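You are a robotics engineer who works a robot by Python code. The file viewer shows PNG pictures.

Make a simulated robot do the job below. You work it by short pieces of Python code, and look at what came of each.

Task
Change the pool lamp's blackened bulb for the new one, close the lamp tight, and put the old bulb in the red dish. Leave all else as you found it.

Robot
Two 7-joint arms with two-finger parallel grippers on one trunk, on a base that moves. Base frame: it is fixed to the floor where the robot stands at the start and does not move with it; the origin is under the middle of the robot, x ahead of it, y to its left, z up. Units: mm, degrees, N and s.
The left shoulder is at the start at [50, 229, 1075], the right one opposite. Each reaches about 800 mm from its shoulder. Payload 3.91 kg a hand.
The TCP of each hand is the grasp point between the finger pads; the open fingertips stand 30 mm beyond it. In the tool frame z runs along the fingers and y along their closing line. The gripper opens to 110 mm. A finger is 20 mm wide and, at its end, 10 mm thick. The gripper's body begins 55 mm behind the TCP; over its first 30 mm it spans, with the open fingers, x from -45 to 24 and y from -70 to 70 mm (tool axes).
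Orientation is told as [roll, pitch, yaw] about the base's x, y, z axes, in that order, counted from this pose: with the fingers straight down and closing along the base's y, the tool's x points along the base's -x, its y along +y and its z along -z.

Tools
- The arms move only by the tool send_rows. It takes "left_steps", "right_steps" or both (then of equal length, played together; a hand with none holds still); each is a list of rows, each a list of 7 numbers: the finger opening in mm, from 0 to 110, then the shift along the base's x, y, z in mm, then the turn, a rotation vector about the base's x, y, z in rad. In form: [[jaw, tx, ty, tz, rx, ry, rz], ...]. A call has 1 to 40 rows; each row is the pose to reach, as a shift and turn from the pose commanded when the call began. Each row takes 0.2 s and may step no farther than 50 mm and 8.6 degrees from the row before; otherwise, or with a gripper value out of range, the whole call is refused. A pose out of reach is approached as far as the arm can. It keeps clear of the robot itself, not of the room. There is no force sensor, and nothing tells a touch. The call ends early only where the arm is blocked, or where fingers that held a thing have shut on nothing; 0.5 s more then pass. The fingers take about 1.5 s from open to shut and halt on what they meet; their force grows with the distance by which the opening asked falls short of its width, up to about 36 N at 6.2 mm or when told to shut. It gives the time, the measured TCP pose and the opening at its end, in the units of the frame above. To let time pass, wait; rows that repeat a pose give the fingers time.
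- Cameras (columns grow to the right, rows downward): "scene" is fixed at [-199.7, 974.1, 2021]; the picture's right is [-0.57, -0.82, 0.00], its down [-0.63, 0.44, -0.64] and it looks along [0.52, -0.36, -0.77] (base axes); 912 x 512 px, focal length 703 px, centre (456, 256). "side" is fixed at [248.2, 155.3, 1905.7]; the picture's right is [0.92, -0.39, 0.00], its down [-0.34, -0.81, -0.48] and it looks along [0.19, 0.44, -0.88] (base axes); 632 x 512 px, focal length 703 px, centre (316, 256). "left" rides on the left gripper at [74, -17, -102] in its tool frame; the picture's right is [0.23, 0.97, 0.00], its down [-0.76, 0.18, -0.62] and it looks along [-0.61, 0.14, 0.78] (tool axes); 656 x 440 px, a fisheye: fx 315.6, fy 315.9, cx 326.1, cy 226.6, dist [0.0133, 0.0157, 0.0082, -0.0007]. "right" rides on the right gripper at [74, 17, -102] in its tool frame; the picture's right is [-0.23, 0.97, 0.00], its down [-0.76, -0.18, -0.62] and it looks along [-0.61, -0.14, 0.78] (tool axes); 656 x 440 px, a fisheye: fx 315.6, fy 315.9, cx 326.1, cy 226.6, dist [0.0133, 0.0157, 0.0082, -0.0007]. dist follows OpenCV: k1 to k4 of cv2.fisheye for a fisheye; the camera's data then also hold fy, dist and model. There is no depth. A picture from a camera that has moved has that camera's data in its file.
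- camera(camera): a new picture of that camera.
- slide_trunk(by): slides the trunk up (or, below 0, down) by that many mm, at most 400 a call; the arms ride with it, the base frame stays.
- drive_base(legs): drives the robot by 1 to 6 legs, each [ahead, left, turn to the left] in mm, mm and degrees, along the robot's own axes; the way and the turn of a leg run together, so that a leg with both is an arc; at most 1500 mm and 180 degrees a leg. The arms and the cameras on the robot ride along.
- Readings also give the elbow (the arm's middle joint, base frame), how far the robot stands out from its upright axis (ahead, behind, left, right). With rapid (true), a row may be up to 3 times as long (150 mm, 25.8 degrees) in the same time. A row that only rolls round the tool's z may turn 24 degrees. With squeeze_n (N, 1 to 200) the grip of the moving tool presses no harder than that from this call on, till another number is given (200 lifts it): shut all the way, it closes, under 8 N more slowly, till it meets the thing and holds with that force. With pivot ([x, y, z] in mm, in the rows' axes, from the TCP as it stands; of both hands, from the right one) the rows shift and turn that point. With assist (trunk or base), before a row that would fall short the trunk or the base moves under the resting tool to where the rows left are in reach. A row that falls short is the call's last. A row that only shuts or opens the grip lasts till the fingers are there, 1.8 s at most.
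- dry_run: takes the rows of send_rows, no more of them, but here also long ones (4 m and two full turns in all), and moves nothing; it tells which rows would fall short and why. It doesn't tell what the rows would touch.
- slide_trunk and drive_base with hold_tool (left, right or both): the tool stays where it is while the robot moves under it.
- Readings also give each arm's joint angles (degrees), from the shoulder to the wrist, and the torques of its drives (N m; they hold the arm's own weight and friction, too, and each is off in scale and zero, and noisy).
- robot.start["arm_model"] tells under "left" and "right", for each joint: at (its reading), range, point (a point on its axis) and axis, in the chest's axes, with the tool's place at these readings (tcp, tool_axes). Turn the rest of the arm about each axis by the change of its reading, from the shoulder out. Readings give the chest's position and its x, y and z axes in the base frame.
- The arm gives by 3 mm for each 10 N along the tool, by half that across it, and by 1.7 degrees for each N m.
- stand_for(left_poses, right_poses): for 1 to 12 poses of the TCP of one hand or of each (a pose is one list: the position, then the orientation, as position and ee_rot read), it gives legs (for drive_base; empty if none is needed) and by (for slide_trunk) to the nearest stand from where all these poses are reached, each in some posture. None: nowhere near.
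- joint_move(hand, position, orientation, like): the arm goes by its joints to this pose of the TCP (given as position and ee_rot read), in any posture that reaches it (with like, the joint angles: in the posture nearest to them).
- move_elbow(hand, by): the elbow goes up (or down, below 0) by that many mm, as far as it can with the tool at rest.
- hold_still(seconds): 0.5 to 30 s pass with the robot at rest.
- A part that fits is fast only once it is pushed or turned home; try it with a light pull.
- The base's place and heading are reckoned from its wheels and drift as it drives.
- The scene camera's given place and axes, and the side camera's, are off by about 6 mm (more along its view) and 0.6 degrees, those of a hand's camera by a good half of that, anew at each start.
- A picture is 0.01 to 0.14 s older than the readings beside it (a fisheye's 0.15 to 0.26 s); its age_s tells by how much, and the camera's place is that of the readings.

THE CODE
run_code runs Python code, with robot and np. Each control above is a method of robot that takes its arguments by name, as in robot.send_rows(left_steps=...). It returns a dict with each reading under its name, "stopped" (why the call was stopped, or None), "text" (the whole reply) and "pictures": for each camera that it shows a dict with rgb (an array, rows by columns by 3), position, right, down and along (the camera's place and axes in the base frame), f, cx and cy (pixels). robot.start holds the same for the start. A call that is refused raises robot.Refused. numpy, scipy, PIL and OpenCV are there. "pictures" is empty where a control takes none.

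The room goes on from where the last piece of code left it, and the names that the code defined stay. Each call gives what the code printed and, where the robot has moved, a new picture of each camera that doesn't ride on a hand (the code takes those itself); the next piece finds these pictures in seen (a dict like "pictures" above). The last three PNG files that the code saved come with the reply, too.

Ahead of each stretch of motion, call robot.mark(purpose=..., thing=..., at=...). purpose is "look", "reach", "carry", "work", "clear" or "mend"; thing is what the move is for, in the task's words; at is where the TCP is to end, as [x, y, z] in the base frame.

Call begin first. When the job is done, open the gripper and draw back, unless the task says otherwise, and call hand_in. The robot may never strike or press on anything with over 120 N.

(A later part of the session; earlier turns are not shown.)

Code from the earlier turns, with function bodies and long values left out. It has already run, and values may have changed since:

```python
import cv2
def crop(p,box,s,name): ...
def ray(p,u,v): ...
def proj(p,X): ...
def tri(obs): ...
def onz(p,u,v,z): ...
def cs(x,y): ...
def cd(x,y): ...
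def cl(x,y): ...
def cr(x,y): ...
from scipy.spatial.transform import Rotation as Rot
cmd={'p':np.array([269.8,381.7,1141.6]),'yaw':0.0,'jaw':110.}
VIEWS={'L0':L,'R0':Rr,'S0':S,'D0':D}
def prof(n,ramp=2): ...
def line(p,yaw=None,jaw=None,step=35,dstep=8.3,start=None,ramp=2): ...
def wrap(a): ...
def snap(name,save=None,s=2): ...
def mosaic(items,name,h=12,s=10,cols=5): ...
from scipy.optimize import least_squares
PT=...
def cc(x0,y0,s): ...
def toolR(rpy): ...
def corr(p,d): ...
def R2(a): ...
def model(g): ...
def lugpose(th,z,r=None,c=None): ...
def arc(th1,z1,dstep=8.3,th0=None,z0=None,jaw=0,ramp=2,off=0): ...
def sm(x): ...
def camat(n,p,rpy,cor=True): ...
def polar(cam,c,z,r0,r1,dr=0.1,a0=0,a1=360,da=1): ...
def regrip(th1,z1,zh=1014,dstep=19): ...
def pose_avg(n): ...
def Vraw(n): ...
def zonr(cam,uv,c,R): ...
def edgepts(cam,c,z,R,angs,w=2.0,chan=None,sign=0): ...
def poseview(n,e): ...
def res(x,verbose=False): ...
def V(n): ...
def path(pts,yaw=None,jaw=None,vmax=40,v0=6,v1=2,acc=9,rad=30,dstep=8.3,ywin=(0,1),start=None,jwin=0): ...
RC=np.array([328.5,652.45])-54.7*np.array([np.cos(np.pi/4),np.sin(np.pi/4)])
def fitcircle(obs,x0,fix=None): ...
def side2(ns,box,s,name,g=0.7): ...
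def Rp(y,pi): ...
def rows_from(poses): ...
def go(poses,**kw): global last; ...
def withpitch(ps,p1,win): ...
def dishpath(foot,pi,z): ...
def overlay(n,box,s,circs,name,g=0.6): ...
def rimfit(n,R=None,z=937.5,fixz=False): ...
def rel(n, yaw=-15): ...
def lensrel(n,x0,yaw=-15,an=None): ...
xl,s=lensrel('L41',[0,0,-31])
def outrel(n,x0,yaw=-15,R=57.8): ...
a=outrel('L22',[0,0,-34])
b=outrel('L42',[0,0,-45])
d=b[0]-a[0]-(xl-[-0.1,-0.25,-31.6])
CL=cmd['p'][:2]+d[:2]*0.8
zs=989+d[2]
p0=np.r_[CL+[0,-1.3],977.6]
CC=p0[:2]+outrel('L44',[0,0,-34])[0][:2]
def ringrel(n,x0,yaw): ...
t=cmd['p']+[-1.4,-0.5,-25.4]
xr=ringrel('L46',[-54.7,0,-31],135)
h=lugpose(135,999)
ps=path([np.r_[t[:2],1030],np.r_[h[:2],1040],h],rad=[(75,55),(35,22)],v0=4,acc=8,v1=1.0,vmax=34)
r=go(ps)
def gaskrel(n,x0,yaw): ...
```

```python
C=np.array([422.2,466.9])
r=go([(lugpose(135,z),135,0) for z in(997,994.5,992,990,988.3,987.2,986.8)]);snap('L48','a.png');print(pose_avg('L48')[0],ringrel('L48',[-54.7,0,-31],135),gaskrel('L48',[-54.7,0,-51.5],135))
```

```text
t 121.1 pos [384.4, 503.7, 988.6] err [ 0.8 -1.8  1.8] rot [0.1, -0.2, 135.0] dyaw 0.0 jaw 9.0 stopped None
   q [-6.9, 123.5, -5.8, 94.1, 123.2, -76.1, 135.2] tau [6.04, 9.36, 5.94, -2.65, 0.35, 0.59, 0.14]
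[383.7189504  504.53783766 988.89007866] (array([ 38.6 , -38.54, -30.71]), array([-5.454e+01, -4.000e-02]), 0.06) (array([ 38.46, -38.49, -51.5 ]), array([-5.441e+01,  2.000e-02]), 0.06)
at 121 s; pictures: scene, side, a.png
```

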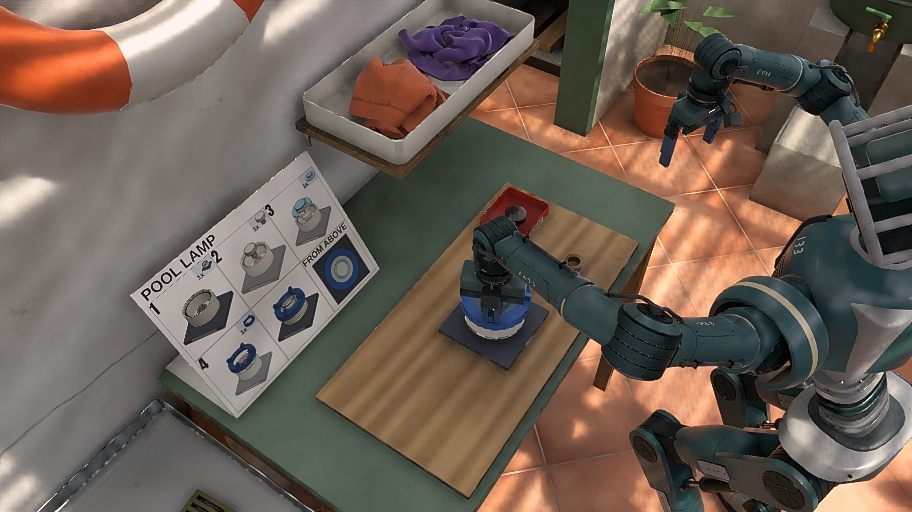

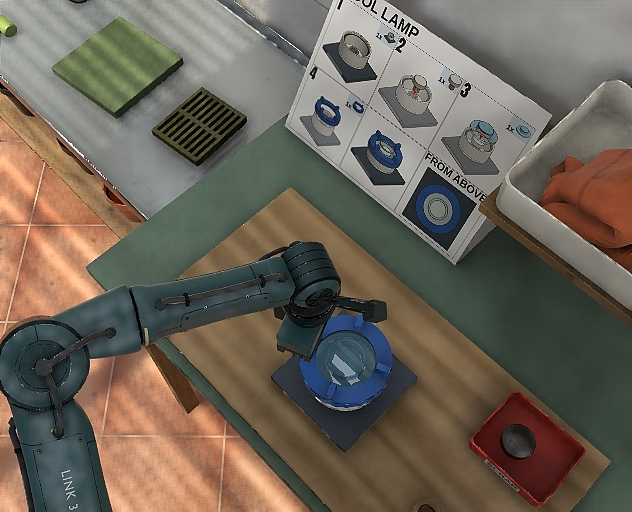

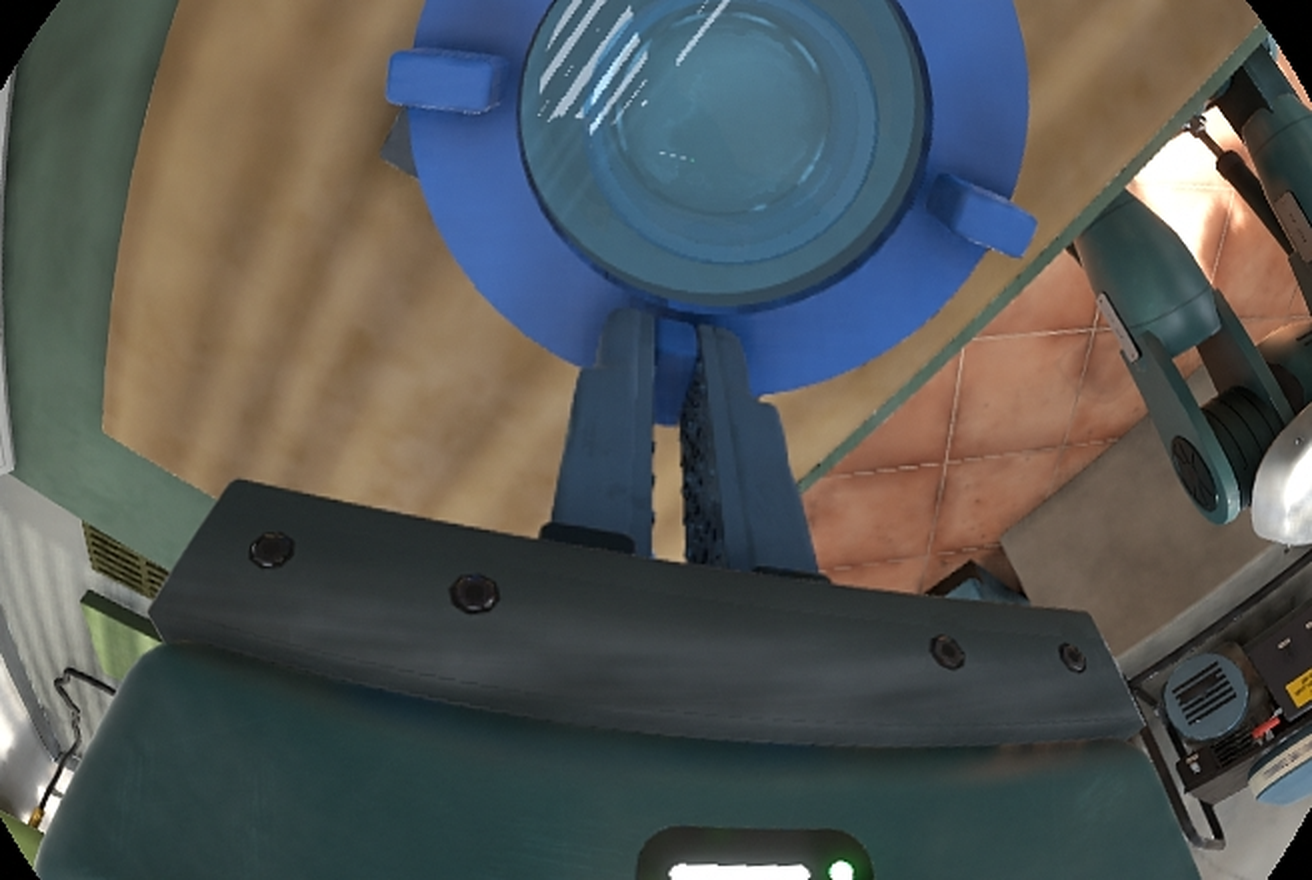

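```python
def gap(n,g0):
    cam=camat(n,[0,0,0],[0,0,0]);xr=ringrel(n,[-54.7,0,-31],0)[0];z=xr[2]-12.6-g0
    an=np.arange(10,85,1.5)
    for w in(.9,.6):
        pts=edgepts(cam,xr[:2],z,46.4,an,w,lambda im:im[...,1],-1)
        if len(pts)<8:return None
        z=least_squares(lambda x:[np.hypot(*(onz(cam,*uv,x[0])[:2]-xr[:2]))-46.4 for uv in pts],[z],loss='cauchy',f_scale=.15).x[0]
    return round(xr[2]-12.6-z,2)
print([(n,a,gap(n,a/90)) for n,a in(('L6',311),('L8',311),('L9',393),('L10',478),('L11',563),('L12',563),('L13',648),('L48',720))])
robot.mark(purpose='work',thing="pool lamp's ring",at=lugpose(0,986).tolist())
r=go(arc(0,986));snap('L49','a.png');g=gap('L49',6.8);print(pose_avg('L49')[0],g)
if g is not None and g<gap('L48',8)-0.8:
    robot.mark(purpose='work',thing="pool lamp's ring",at=lugpose(-160,984.6).tolist())
    r=go(arc(-160,984.6));snap('L50','a.png');print(pose_avg('L50')[0],gap('L50',4.9))
```

```text
[('L6', 311, np.float64(3.41)), ('L8', 311, np.float64(3.48)), ('L9', 393, np.float64(4.28)), ('L10', 478, np.float64(5.2)), ('L11', 563, np.float64(6.15)), ('L12', 563, np.float64(6.27)), ('L13', 648, np.float64(7.13)), ('L48', 720, np.float64(7.95))]
t 125.4 pos [477.1, 466.0, 988.6] err [ 0.4 -0.9  2.6] rot [0.0, -0.1, 0.0] dyaw 0.0 jaw 9.0 stopped None
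   q [-38.5, 124.1, 29.6, 78.3, 118.6, -82.5, 6.0] tau [9.41, 7.81, 5.21, -2.21, 0.2, -0.27, 0.12]
[477.14485213 465.98492514 987.44630375] 6.35
t 130.2 pos [369.5, 447.3, 986.3] err [-1.4 -0.9  1.7] rot [0.0, -0.1, -159.8] dyaw 0.2 jaw 9.0 stopped None
   q [-23.1, 98.7, 35.7, 105.5, 101.3, -99.6, -139.1] tau [6.74, 10.67, 6.7, -1.31, 0.2, 0.24, 0.04]
[369.86087782 446.88353838 986.12028003] 4.66
at 130 s; pictures: scene, side, a.png
```

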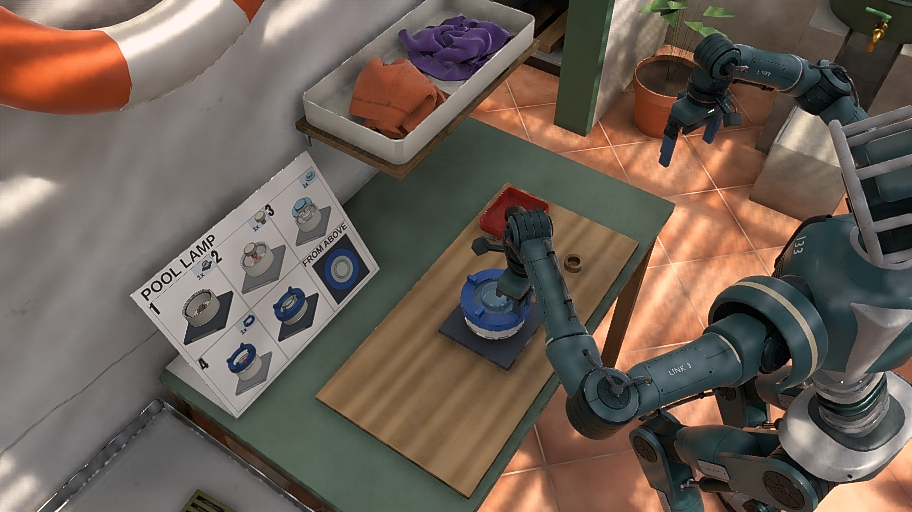

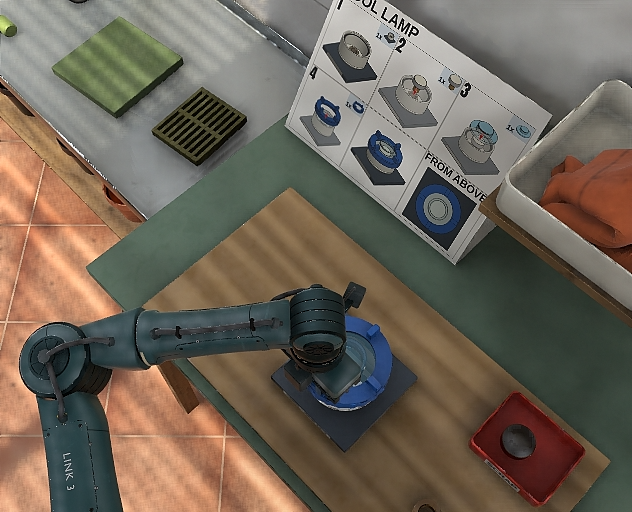

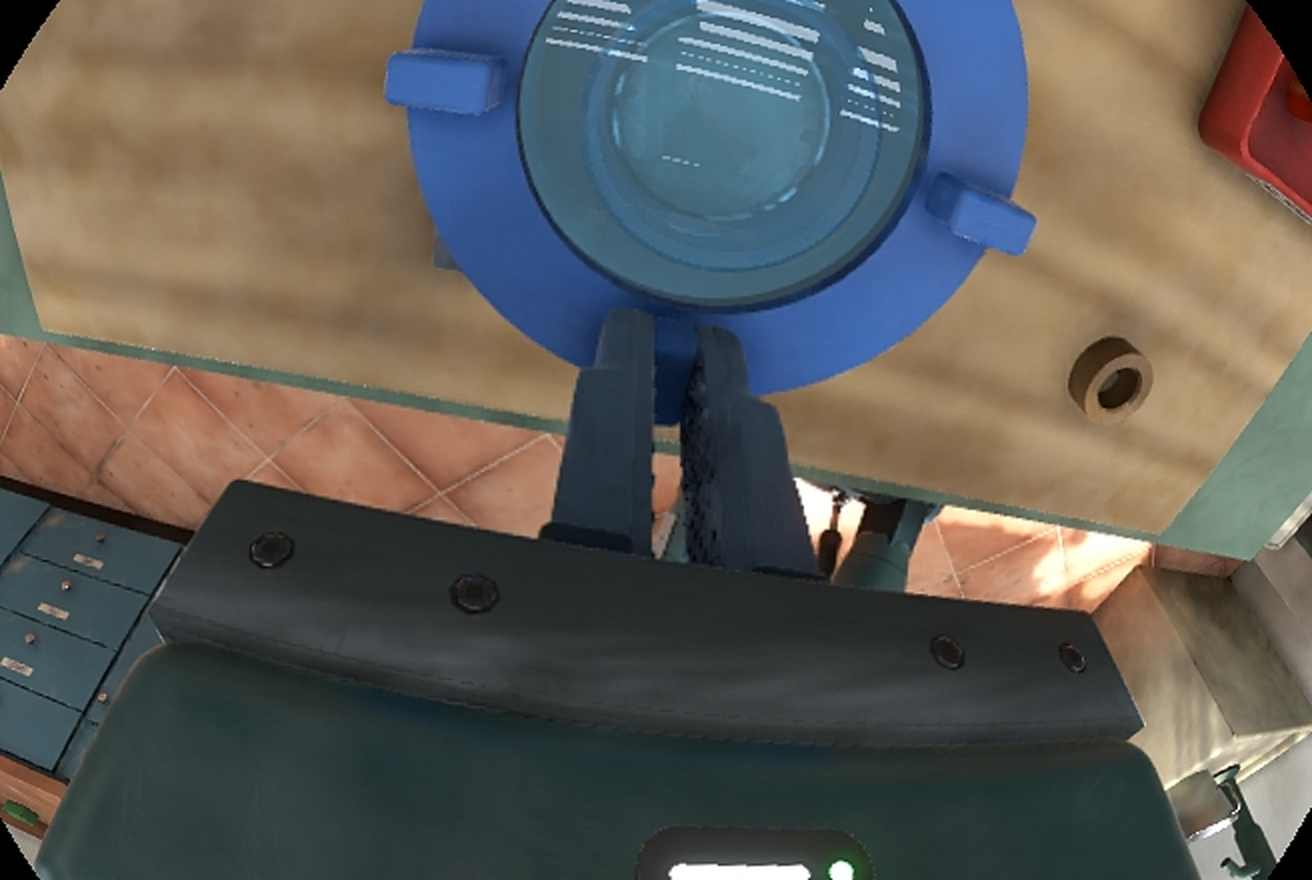

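```python
def regrip(th1,z1,zh=1013,dstep=19):
    p0=np.r_[cmd['p'][:2],z1];y0=cmd['yaw'];t=lugpose(th1,z1)
    robot.mark(purpose='reach',thing="pool lamp's ring",at=t.tolist())
    go([(p0,y0,0),(p0,y0,28)] if abs(cmd['p'][2]-z1)>0.5 else [(cmd['p'],y0,28)])
    up=np.r_[p0[:2],zh];hi=np.r_[t[:2],zh]
    ps=[(p0+(up-p0)*k,y0,28) for k in(.3,.7,.92)]
    ps+=line(hi,th1,28,dstep=dstep,start=(up,y0,28),ramp=3)
    ps+=[(hi+(t-hi)*k,th1,28) for k in(.15,.5,.85,1)]
    r=go(ps,rapid=True)
    return go([(t,th1,0)])
RL=54.65
r=regrip(110.2,986.3);snap('L51');print(ringrel('L51',[-54.7,0,-31],0),gap('L51',4.7))
assert 8<r['left_gripper_width']<11
robot.mark(purpose='work',thing="pool lamp's ring",at=lugpose(-160,983.2).tolist())
r=go(arc(-160,983.2));snap('L52','a.png');print(pose_avg('L52')[0],gap('L52',1.7))
```

```text
t 130.8 pos [370.8, 447.3, 987.7] err [-0.1 -0.9  1.4] rot [0.0, -0.1, -159.8] dyaw 0.2 jaw 28.0 stopped None
   q [-23.0, 98.8, 35.8, 105.5, 101.3, -99.8, -139.1] tau [7.43, 10.37, 6.98, -1.26, 0.1, 0.02, 0.11]
t 136.3 pos [404.6, 516.4, 985.6] err [ 1.3 -1.8 -0.7] rot [0.3, -0.2, 110.4] dyaw 0.2 jaw 28.0 stopped None
   q [-21.7, 107.3, 23.8, 87.8, 105.9, -92.0, 115.2] tau [8.74, 11.28, 6.82, -1.29, 0.0, -0.04, 0.19]
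t 137.0 pos [403.2, 515.6, 987.5] err [-0.1 -2.6  1.2] rot [0.3, -0.2, 110.4] dyaw 0.2 jaw 9.1 stopped None
   q [-21.6, 107.4, 23.8, 87.8, 106.0, -92.1, 115.2] tau [8.15, 10.61, 6.75, -1.4, 0.01, 0.03, 0.18]
(array([-53.99,   0.07, -31.56]), array([-53.99,   0.07]), 0.08) 4.68
t 144.3 pos [371.2, 446.6, 984.4] err [ 0.4 -1.6  1.2] rot [0.2, -0.1, -159.8] dyaw 0.2 jaw 9.1 stopped None
   q [-31.6, 97.3, 45.1, 105.6, 99.8, -101.1, -138.8] tau [7.1, 8.24, 5.84, -0.29, 0.08, -0.39, 0.05]
[370.68774331 447.28071732 983.67265196] 0.44
at 144 s; pictures: scene, side, a.png
```

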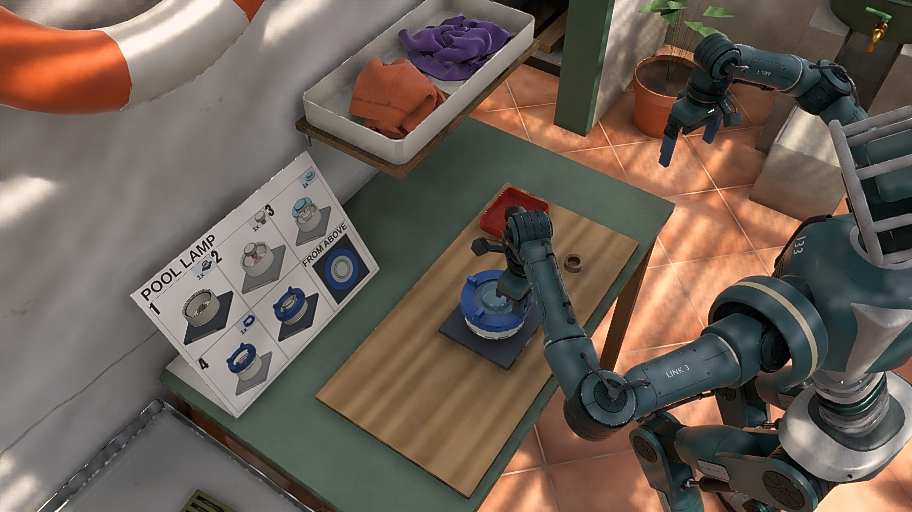

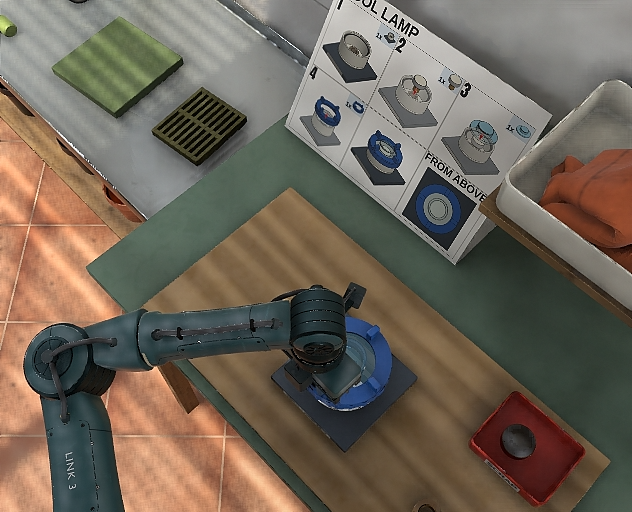

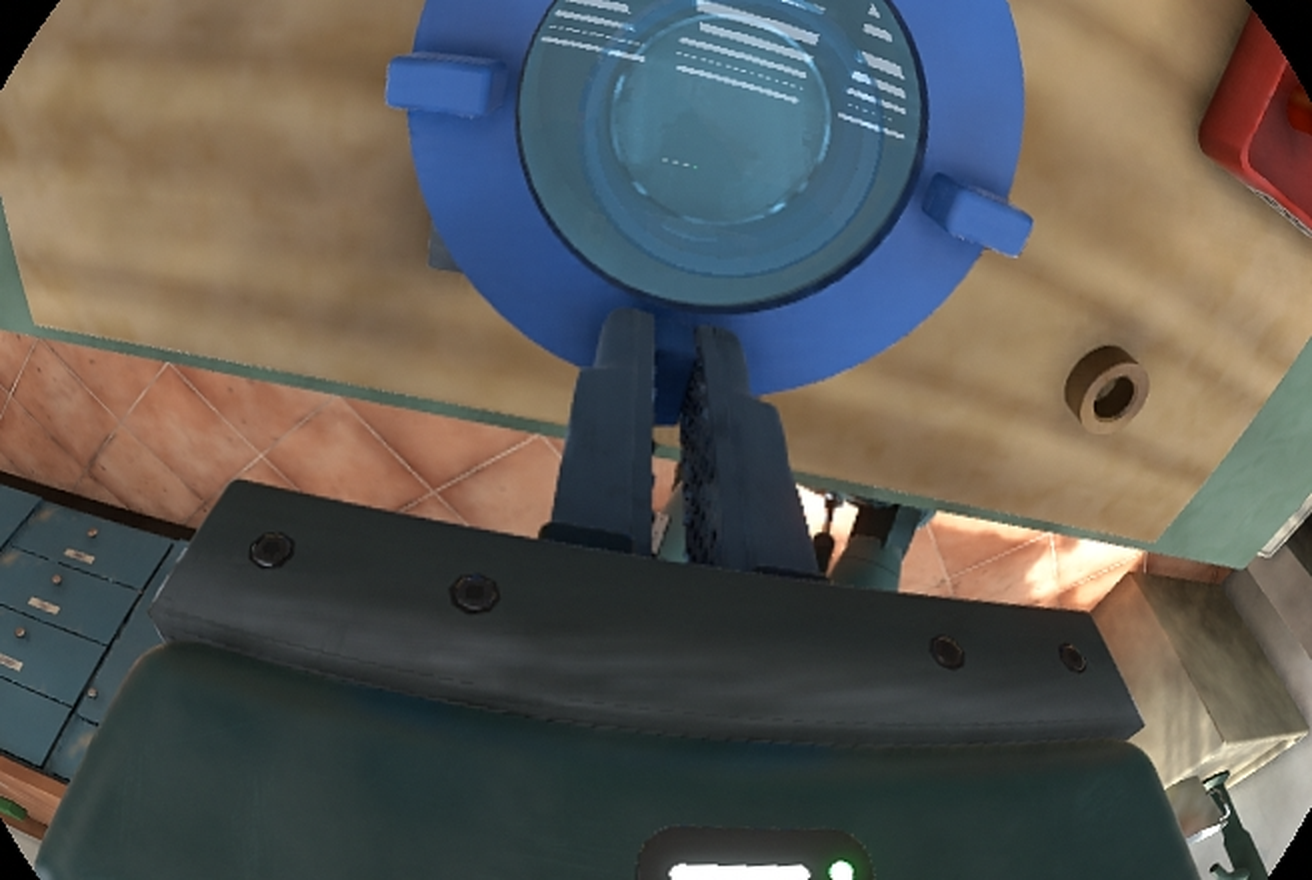

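```python
r=regrip(20.2,983.3,zh=1010);snap('L53');print(ringrel('L53',[-54.7,0,-31],0))
assert 8<r['left_gripper_width']<11
robot.mark(purpose='work',thing="pool lamp's ring",at=lugpose(-136,981.5).tolist())
ps=arc(-122,981.7)+[(lugpose(a,981.6),a,0) for a in(-124.7,-127.4,-130)]
r=go(ps);snap('L54','a.png');print(pose_avg('L54')[0]-cmd['p'],ringrel('L54',[-54.7,0,-31],0))
AM=robot.start['arm_model']['left']
def jac(q):
    T=np.eye(3);o=np.zeros(3);ax=[];pt=[]
    for a,p,q0,qi in zip(AM['axis'],AM['point'],AM['at'],q):
        a=T@np.array(a);p=T@np.array(p)+o;ax.append(a);pt.append(p)
        Rj=Rot.from_rotvec(a/np.linalg.norm(a)*np.radians(qi-q0)).as_matrix();T=Rj@T;o=Rj@(o-p)+p
    tcp=T@np.array(AM['tcp'])+o-[0,0,24]
    return np.array([np.r_[np.cross(a,(tcp-p)/1000),a] for a,p in zip(ax,pt)])
def wrench(r,r0):
    J=jac(r['left_joint angles'])[:,[0,1,2,5]];w=1/np.array([.4,.45,.3,.25,.15,.15,.04])
    f=np.linalg.lstsq(J*w[:,None],(np.array(r['left_joint torques'])-r0['left_joint torques'])*w,rcond=None)[0]
    th=np.radians(cmd['yaw']);ft=f[:2]@[np.sin(th),-np.cos(th)]
    return f.round(2),round(ft,1),round(ft*.0547-f[3],2)
r0=r
```

```text
t 144.9 pos [370.8, 447.5, 984.4] err [-0.  -0.7  1.2] rot [0.1, -0.1, -159.9] dyaw 0.1 jaw 28.0 stopped None
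   q [-31.6, 97.2, 45.0, 105.7, 99.7, -101.1, -138.9] tau [7.75, 8.87, 6.82, -0.63, -0.03, -0.02, 0.16]
t 149.4 pos [472.9, 483.8, 983.6] err [-0.6 -2.   0.3] rot [0.0, 0.0, 20.3] dyaw 0.1 jaw 28.0 stopped None
   q [-44.1, 118.9, 40.0, 76.5, 111.6, -87.5, 25.9] tau [11.59, 7.42, 6.24, -2.28, -0.02, 0.06, 0.2]
t 150.1 pos [473.2, 483.4, 982.9] err [-0.3 -2.4 -0.4] rot [0.2, 0.0, 20.1] dyaw -0.1 jaw 9.0 stopped None
   q [-44.0, 118.9, 40.0, 76.5, 111.5, -87.5, 25.7] tau [11.2, 7.96, 6.98, -1.67, 0.59, 0.14, 0.21]
(array([-54.2 ,   0.63, -31.61]), array([-54.2 ,   0.63]), 0.07)
t 155.1 pos [386.6, 423.6, 982.4] err [-0.5 -1.4  0.8] rot [0.2, 0.1, -129.2] dyaw 0.8 jaw 9.0 stopped None
   q [-35.7, 102.2, 46.6, 105.5, 102.4, -96.9, -104.9] tau [8.43, 7.68, 6.11, -0.78, -0.05, -0.9, -0.32]
[ 0.41105217 -0.68204901  0.02227557] (array([-54.15,  -0.81, -31.64]), array([-54.15,  -0.81]), 0.06)
at 155 s; pictures: scene, side, a.png
```

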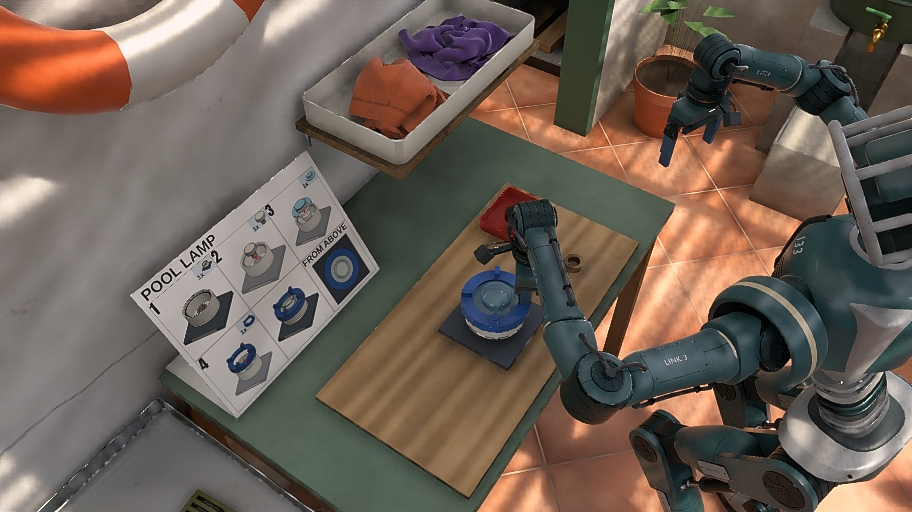

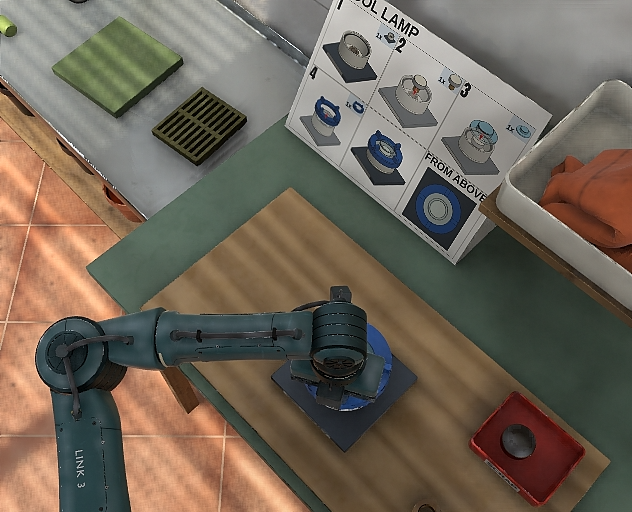

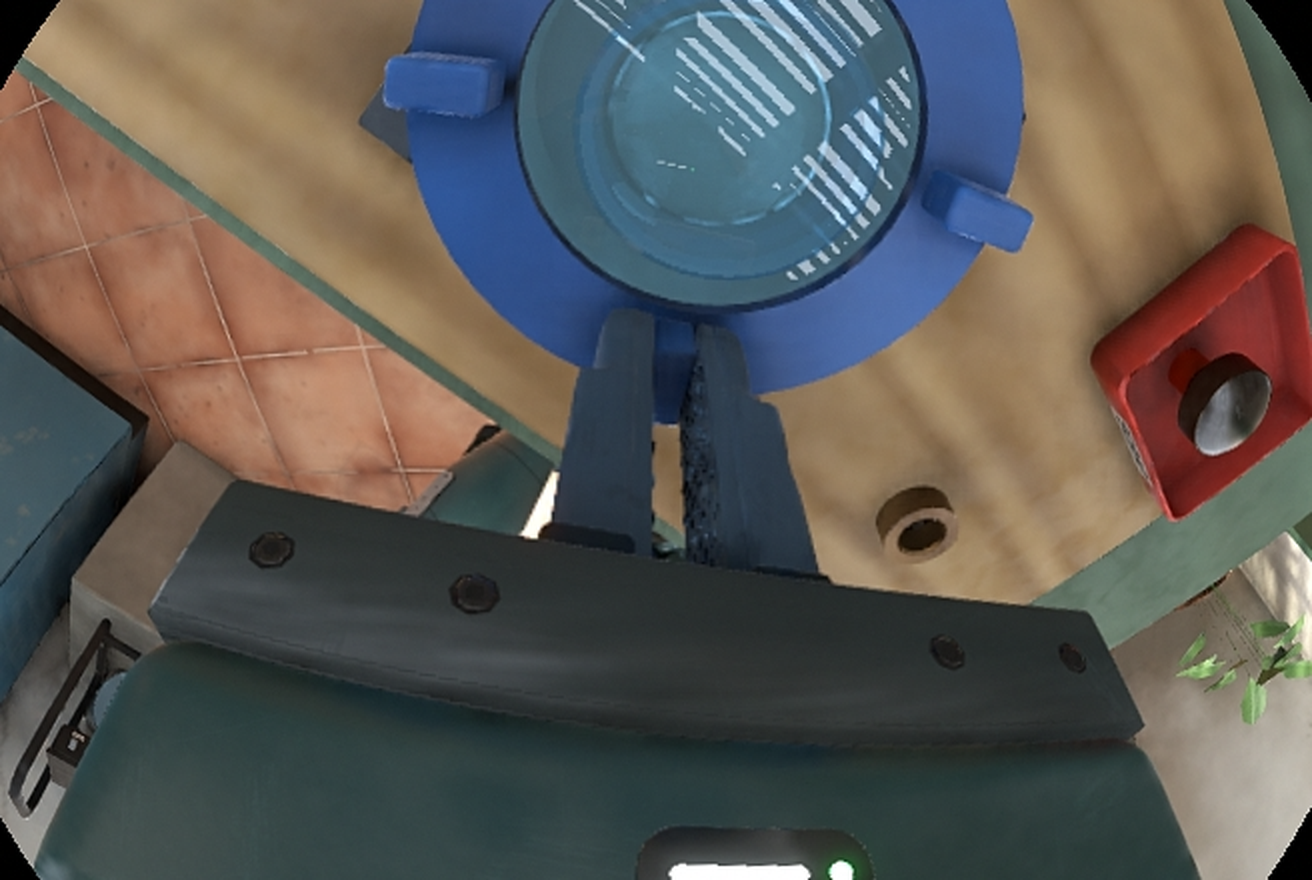

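```python
VIEWS['S54']=seen['scene'];VIEWS['D54']=seen['side']
rf={'left_joint torques':[7.9,8.4,6.8,-0.9,0.0,0.0,0.15]}
print(wrench(r0,rf))
def ang(n):
    p=pose_avg(n)[0];return round(float(np.degrees(np.arctan2(p[1]-466.3,p[0]-421.4))),1)
r=go([(lugpose(a,981.5),a,0) for a in(-131.5,-133.5,-135.5,-137,-137.5)]);snap('L55','a.png');print(pose_avg('L55')[0]-cmd['p'],ang('L54'),ang('L55'),ringrel('L55',[-54.7,0,-31],0),wrench(r,rf))
```

```text
(array([-3.67,  2.65,  0.94, -0.46]), np.float64(4.5), np.float64(0.71))
t 156.2 pos [383.3, 428.8, 982.2] err [ 1.4 -1.2  0.7] rot [0.3, 0.0, -136.4] dyaw 1.1 jaw 9.0 stopped None
   q [-34.8, 100.8, 46.5, 106.0, 101.7, -97.9, -112.5] tau [7.38, 8.71, 6.45, -1.13, -0.02, -1.15, -0.29]
[ 1.39523707 -1.06903627  0.4282152 ] -129.0 -135.5 (array([-54.19,  -1.01, -31.59]), array([-54.19,  -1.01]), 0.07) (array([-4.37,  3.09,  1.29, -0.43]), np.float64(5.2), np.float64(0.72))
at 156 s; pictures: scene, side, a.png
```

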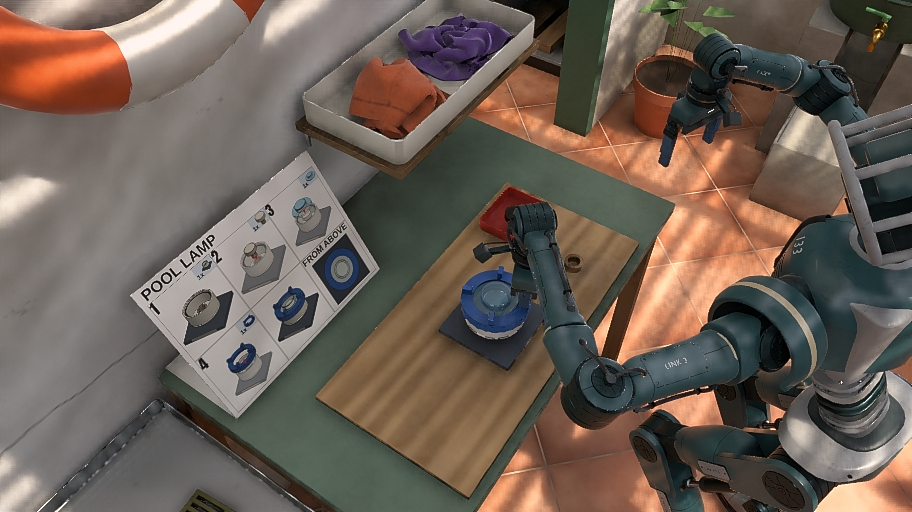

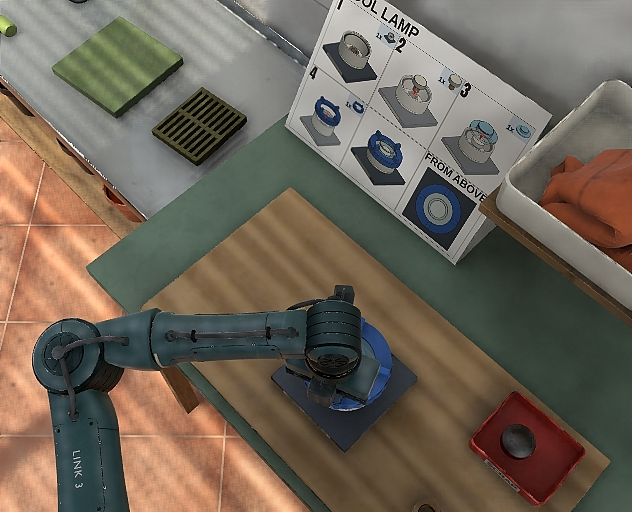

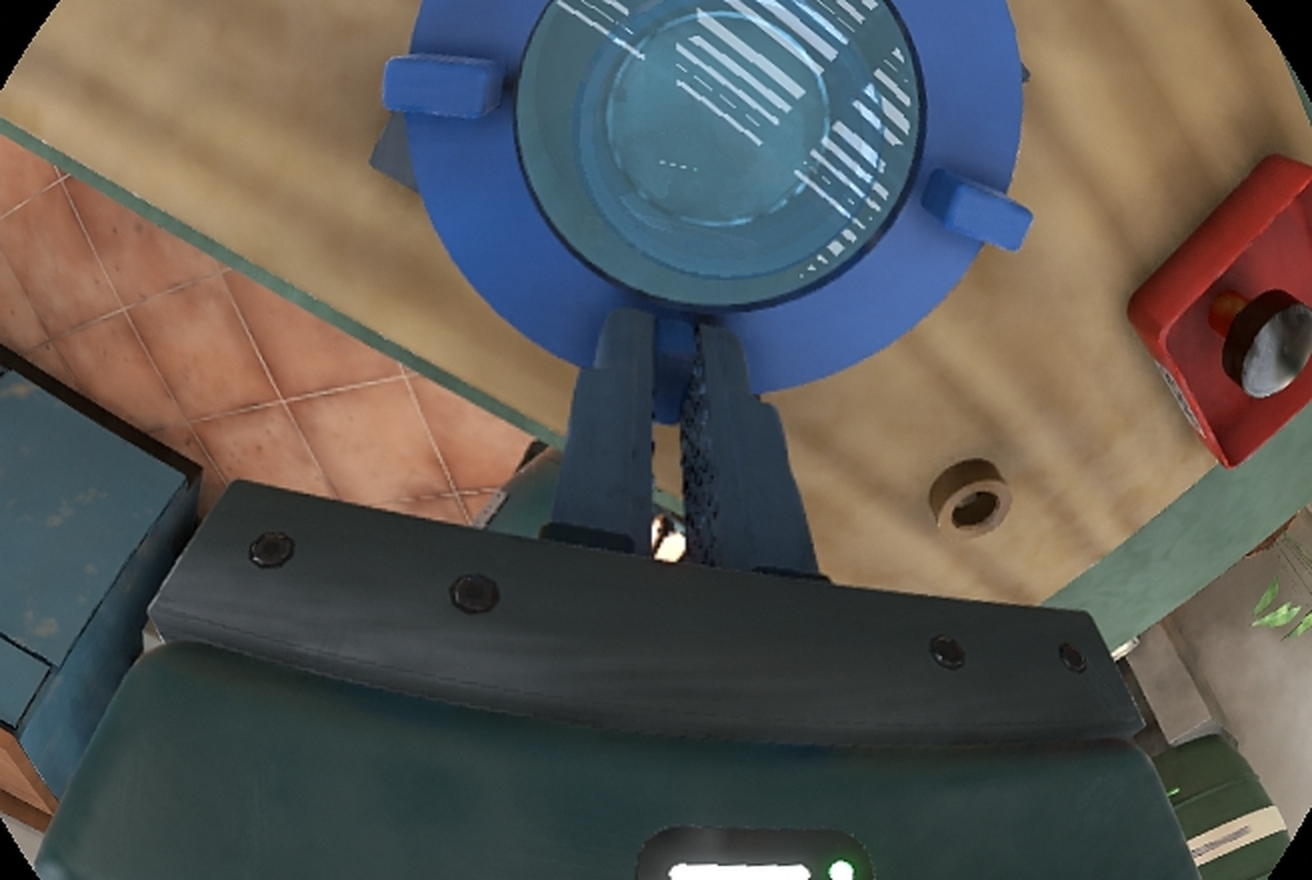

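```python
VIEWS['S55']=seen['scene'];VIEWS['D55']=seen['side']
def cornershift(a,b,uv):
    u,v=int(round(uv[0])),int(round(uv[1]));g=lambda n:(VIEWS[n]['rgb'][...,0].astype('f4')-VIEWS[n]['rgb'][...,2])
    m=cv2.matchTemplate(g(b)[v-12:v+13,u-12:u+13],g(a)[v-7:v+8,u-7:u+8],cv2.TM_CCOEFF_NORMED);i=np.unravel_index(m.argmax(),m.shape);return int(i[1]-5),int(i[0]-5)
sh=[cornershift('S0','S55',PT['pnl']['S0']),cornershift('S0','S55',PT['pfl']['S0']),cornershift('D0','D55',PT['pnr']['D0']),cornershift('D0','D55',PT['pfr']['D0'])];print(sh)
assert np.abs(sh).max()==0
r=go([(lugpose(a,981.5),a,0) for a in(-139,-140.3,-140.5)]);snap('L56','a.png');print(pose_avg('L56')[0]-cmd['p'],ang('L56'),ringrel('L56',[-54.7,0,-31],0),wrench(r,rf))
```

```text
[(0, 0), (0, 0), (0, 0), (0, 0)]
t 157.0 pos [383.3, 429.1, 982.1] err [ 3.3 -3.   0.6] rot [0.5, 0.0, -139.2] dyaw 1.3 jaw 10.1 stopped None
   q [-34.7, 100.5, 46.5, 106.0, 101.7, -97.9, -115.6] tau [6.7, 7.5, 5.33, -1.8, -0.69, -2.16, -0.66]
[ 3.44313396 -2.69564105  0.25123859] -135.8 (array([-53.84,  -3.81, -31.65]), array([-53.84,  -3.81]), 0.08) (array([-7.23,  8.5 , -0.07, -0.8 ]), np.float64(11.2), np.float64(1.41))
at 157 s; pictures: scene, side, a.png
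```

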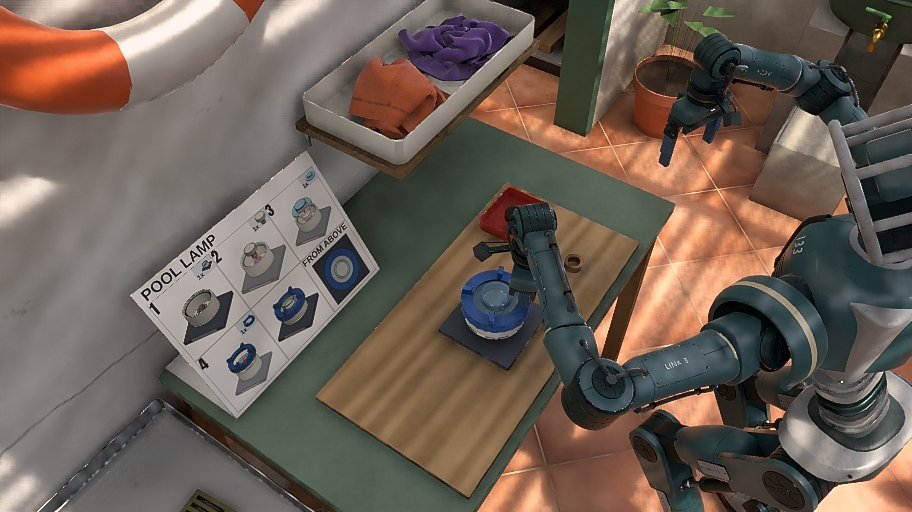

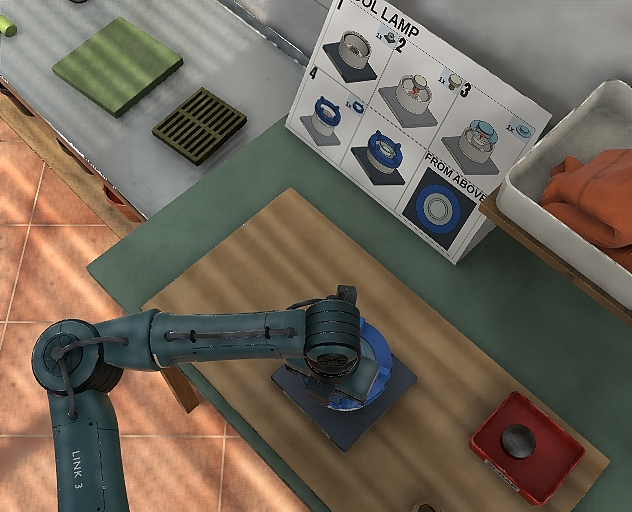

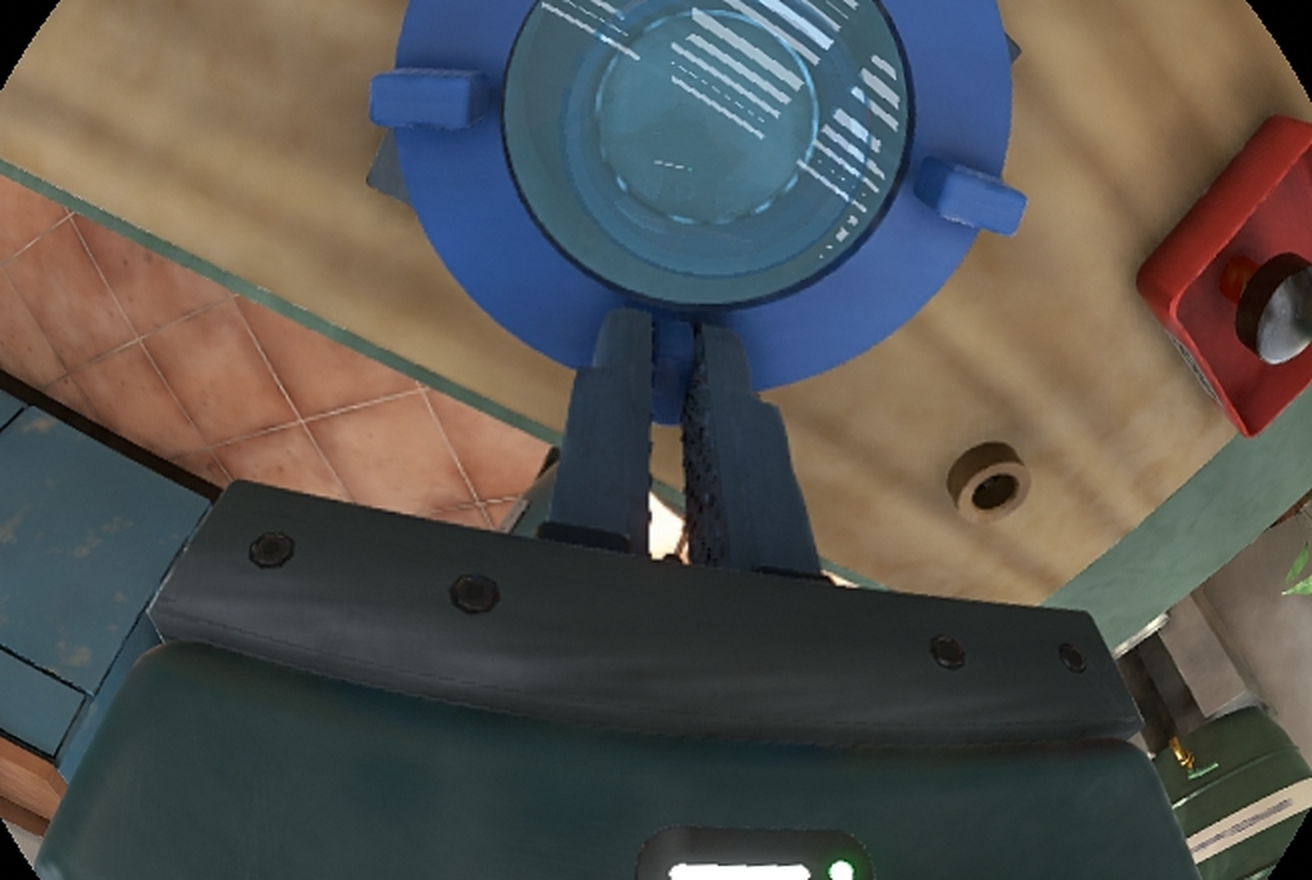

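```python
p0=lugpose(-137,981.7)
robot.mark(purpose='clear',thing="pool lamp's ring",at=[295,385,1120])
r=go([(p0,-137,0),(p0,-137,30)]);snap('L57');print(pose_avg('L57')[0],ringrel('L57',[-54.7,0,-31],0))
r=go(path([np.r_[p0[:2],1050],[295,385,1120]],jaw=110,rad=[(40,50)],v0=8,acc=9,v1=6,vmax=34,jwin=0.15));snap('L58','a.png')
for k,n in(('scene','S58'),('side','D58')):VIEWS[n]=robot.camera(camera=k)['pictures'][k]
side2(['S0','S58'],(425,170,600,385),4,'b.png',1);side2(['D0','D58'],(265,290,610,512),2,'c.png',1)
```

```text
t 157.7 pos [381.7, 427.6, 983.4] err [-0.5 -2.   1.7] rot [-0.1, -0.1, -136.9] dyaw 0.1 jaw 30.2 stopped None
   q [-34.7, 101.1, 46.1, 105.8, 101.9, -98.1, -113.2] tau [7.51, 9.06, 6.94, -1.48, 0.05, -0.07, 0.14]
[381.51612458 428.62041943 982.14770115] (array([-54.63,   0.77, -30.88]), array([-54.63,   0.77]), 0.11)
t 160.2 pos [295.6, 382.9, 1120.4] err [ 0.6 -2.1  0.4] rot [0.0, 0.0, -137.0] dyaw 0.0 jaw 109.9 stopped None
   q [-0.7, 106.3, 37.5, 112.2, 121.8, -115.2, -102.0] tau [5.83, 8.82, 5.5, -2.42, -0.03, -0.12, 0.17]
at 160 s; pictures: scene, side, a.png, b.png, c.png
```

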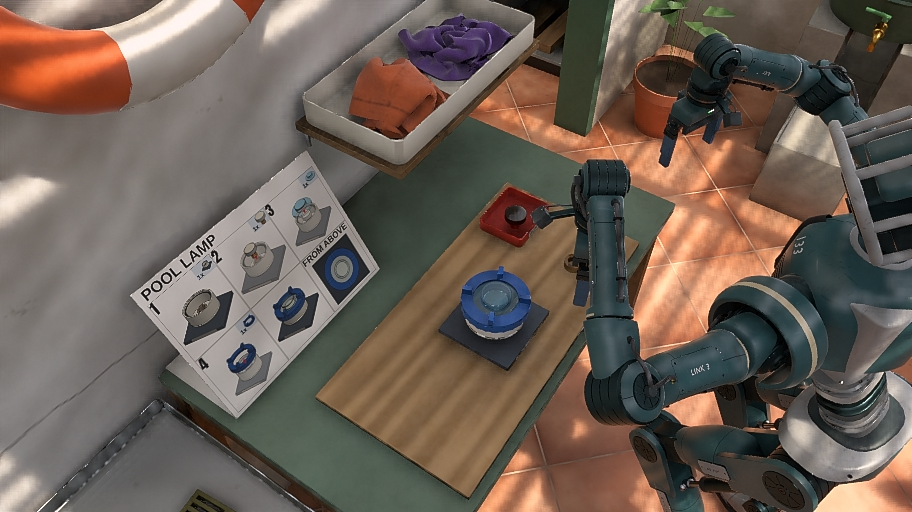

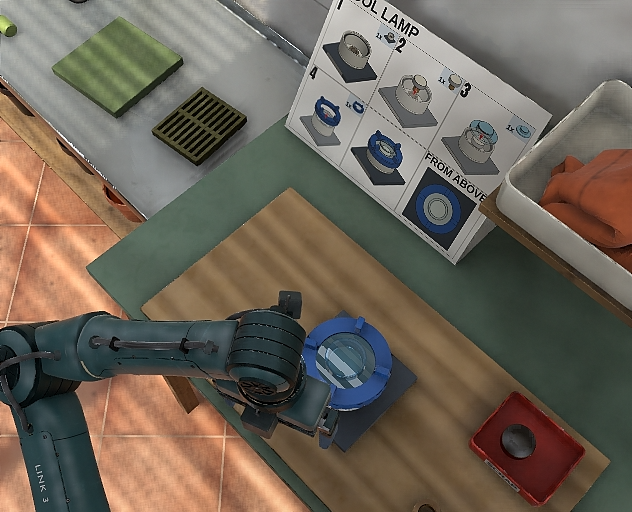

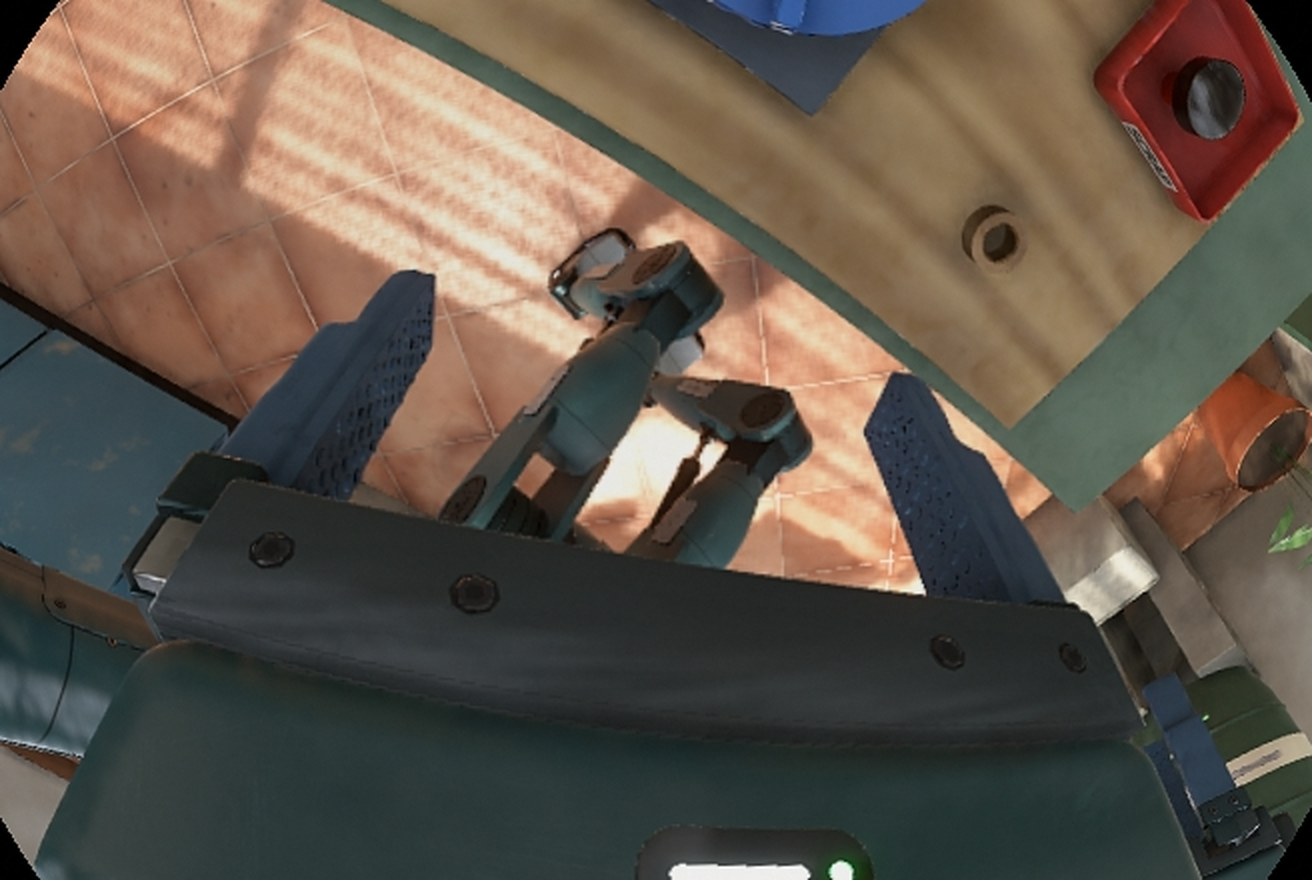

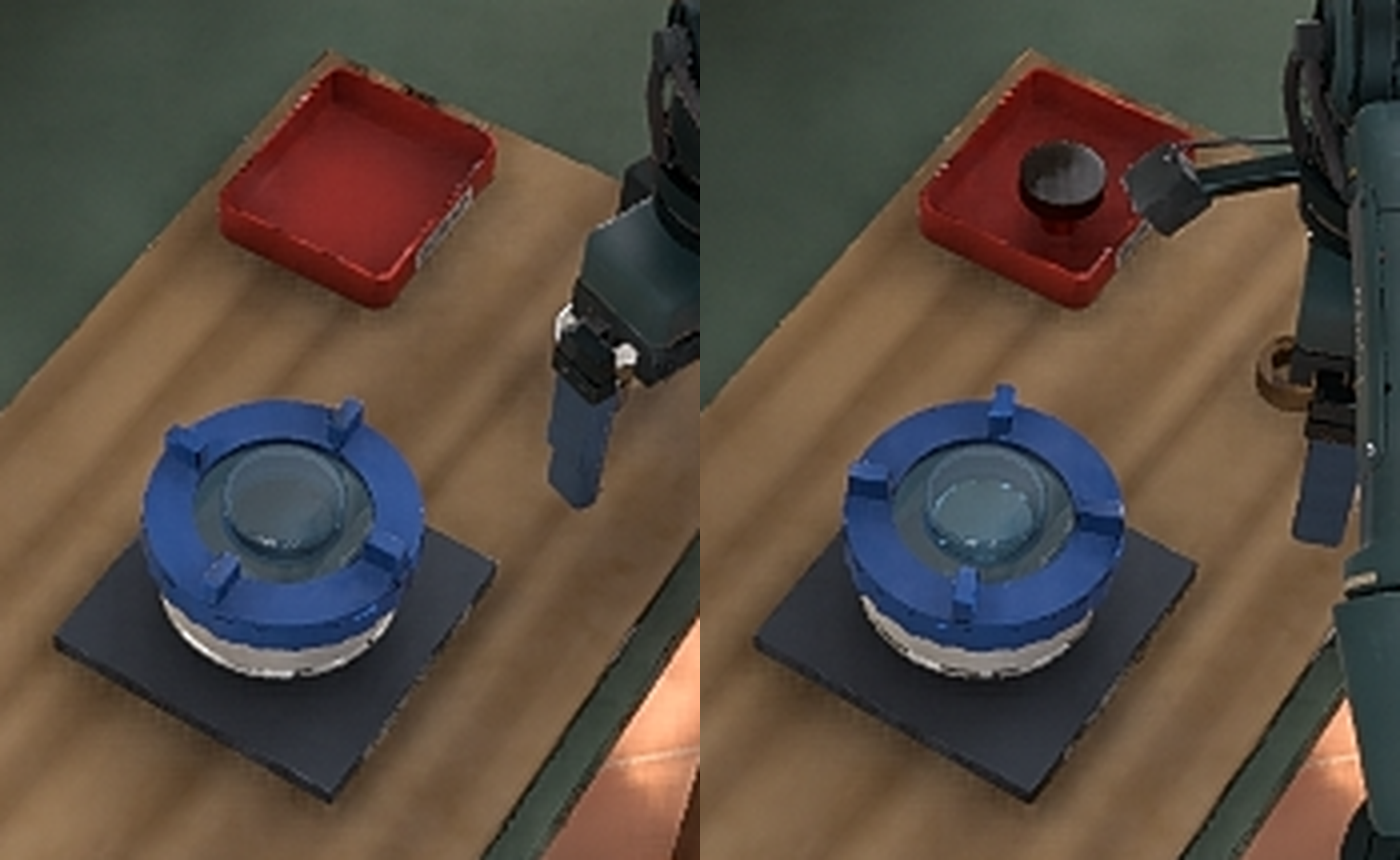

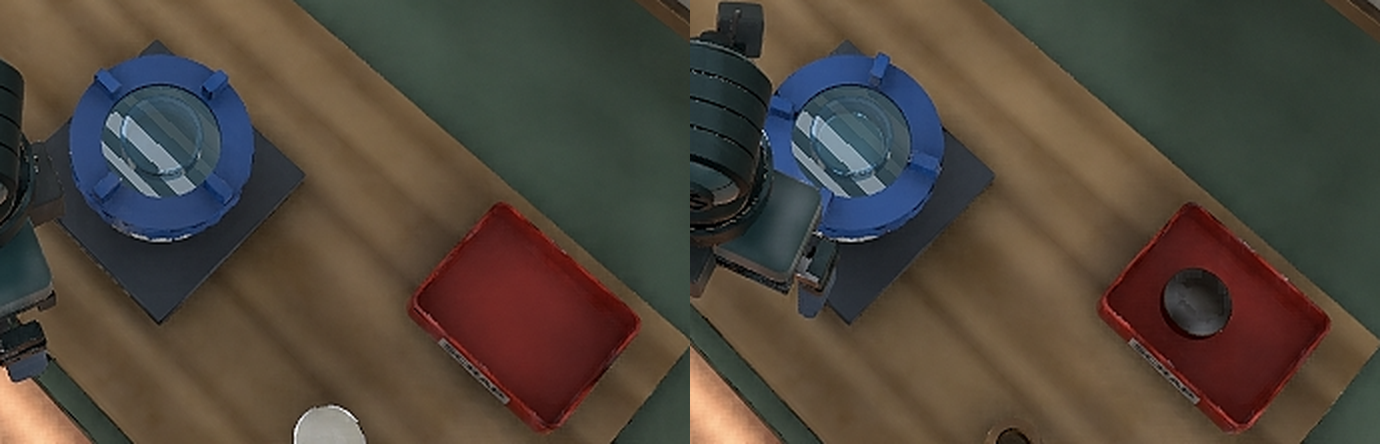

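Request:
hand_in()

```text
Handed in.
```

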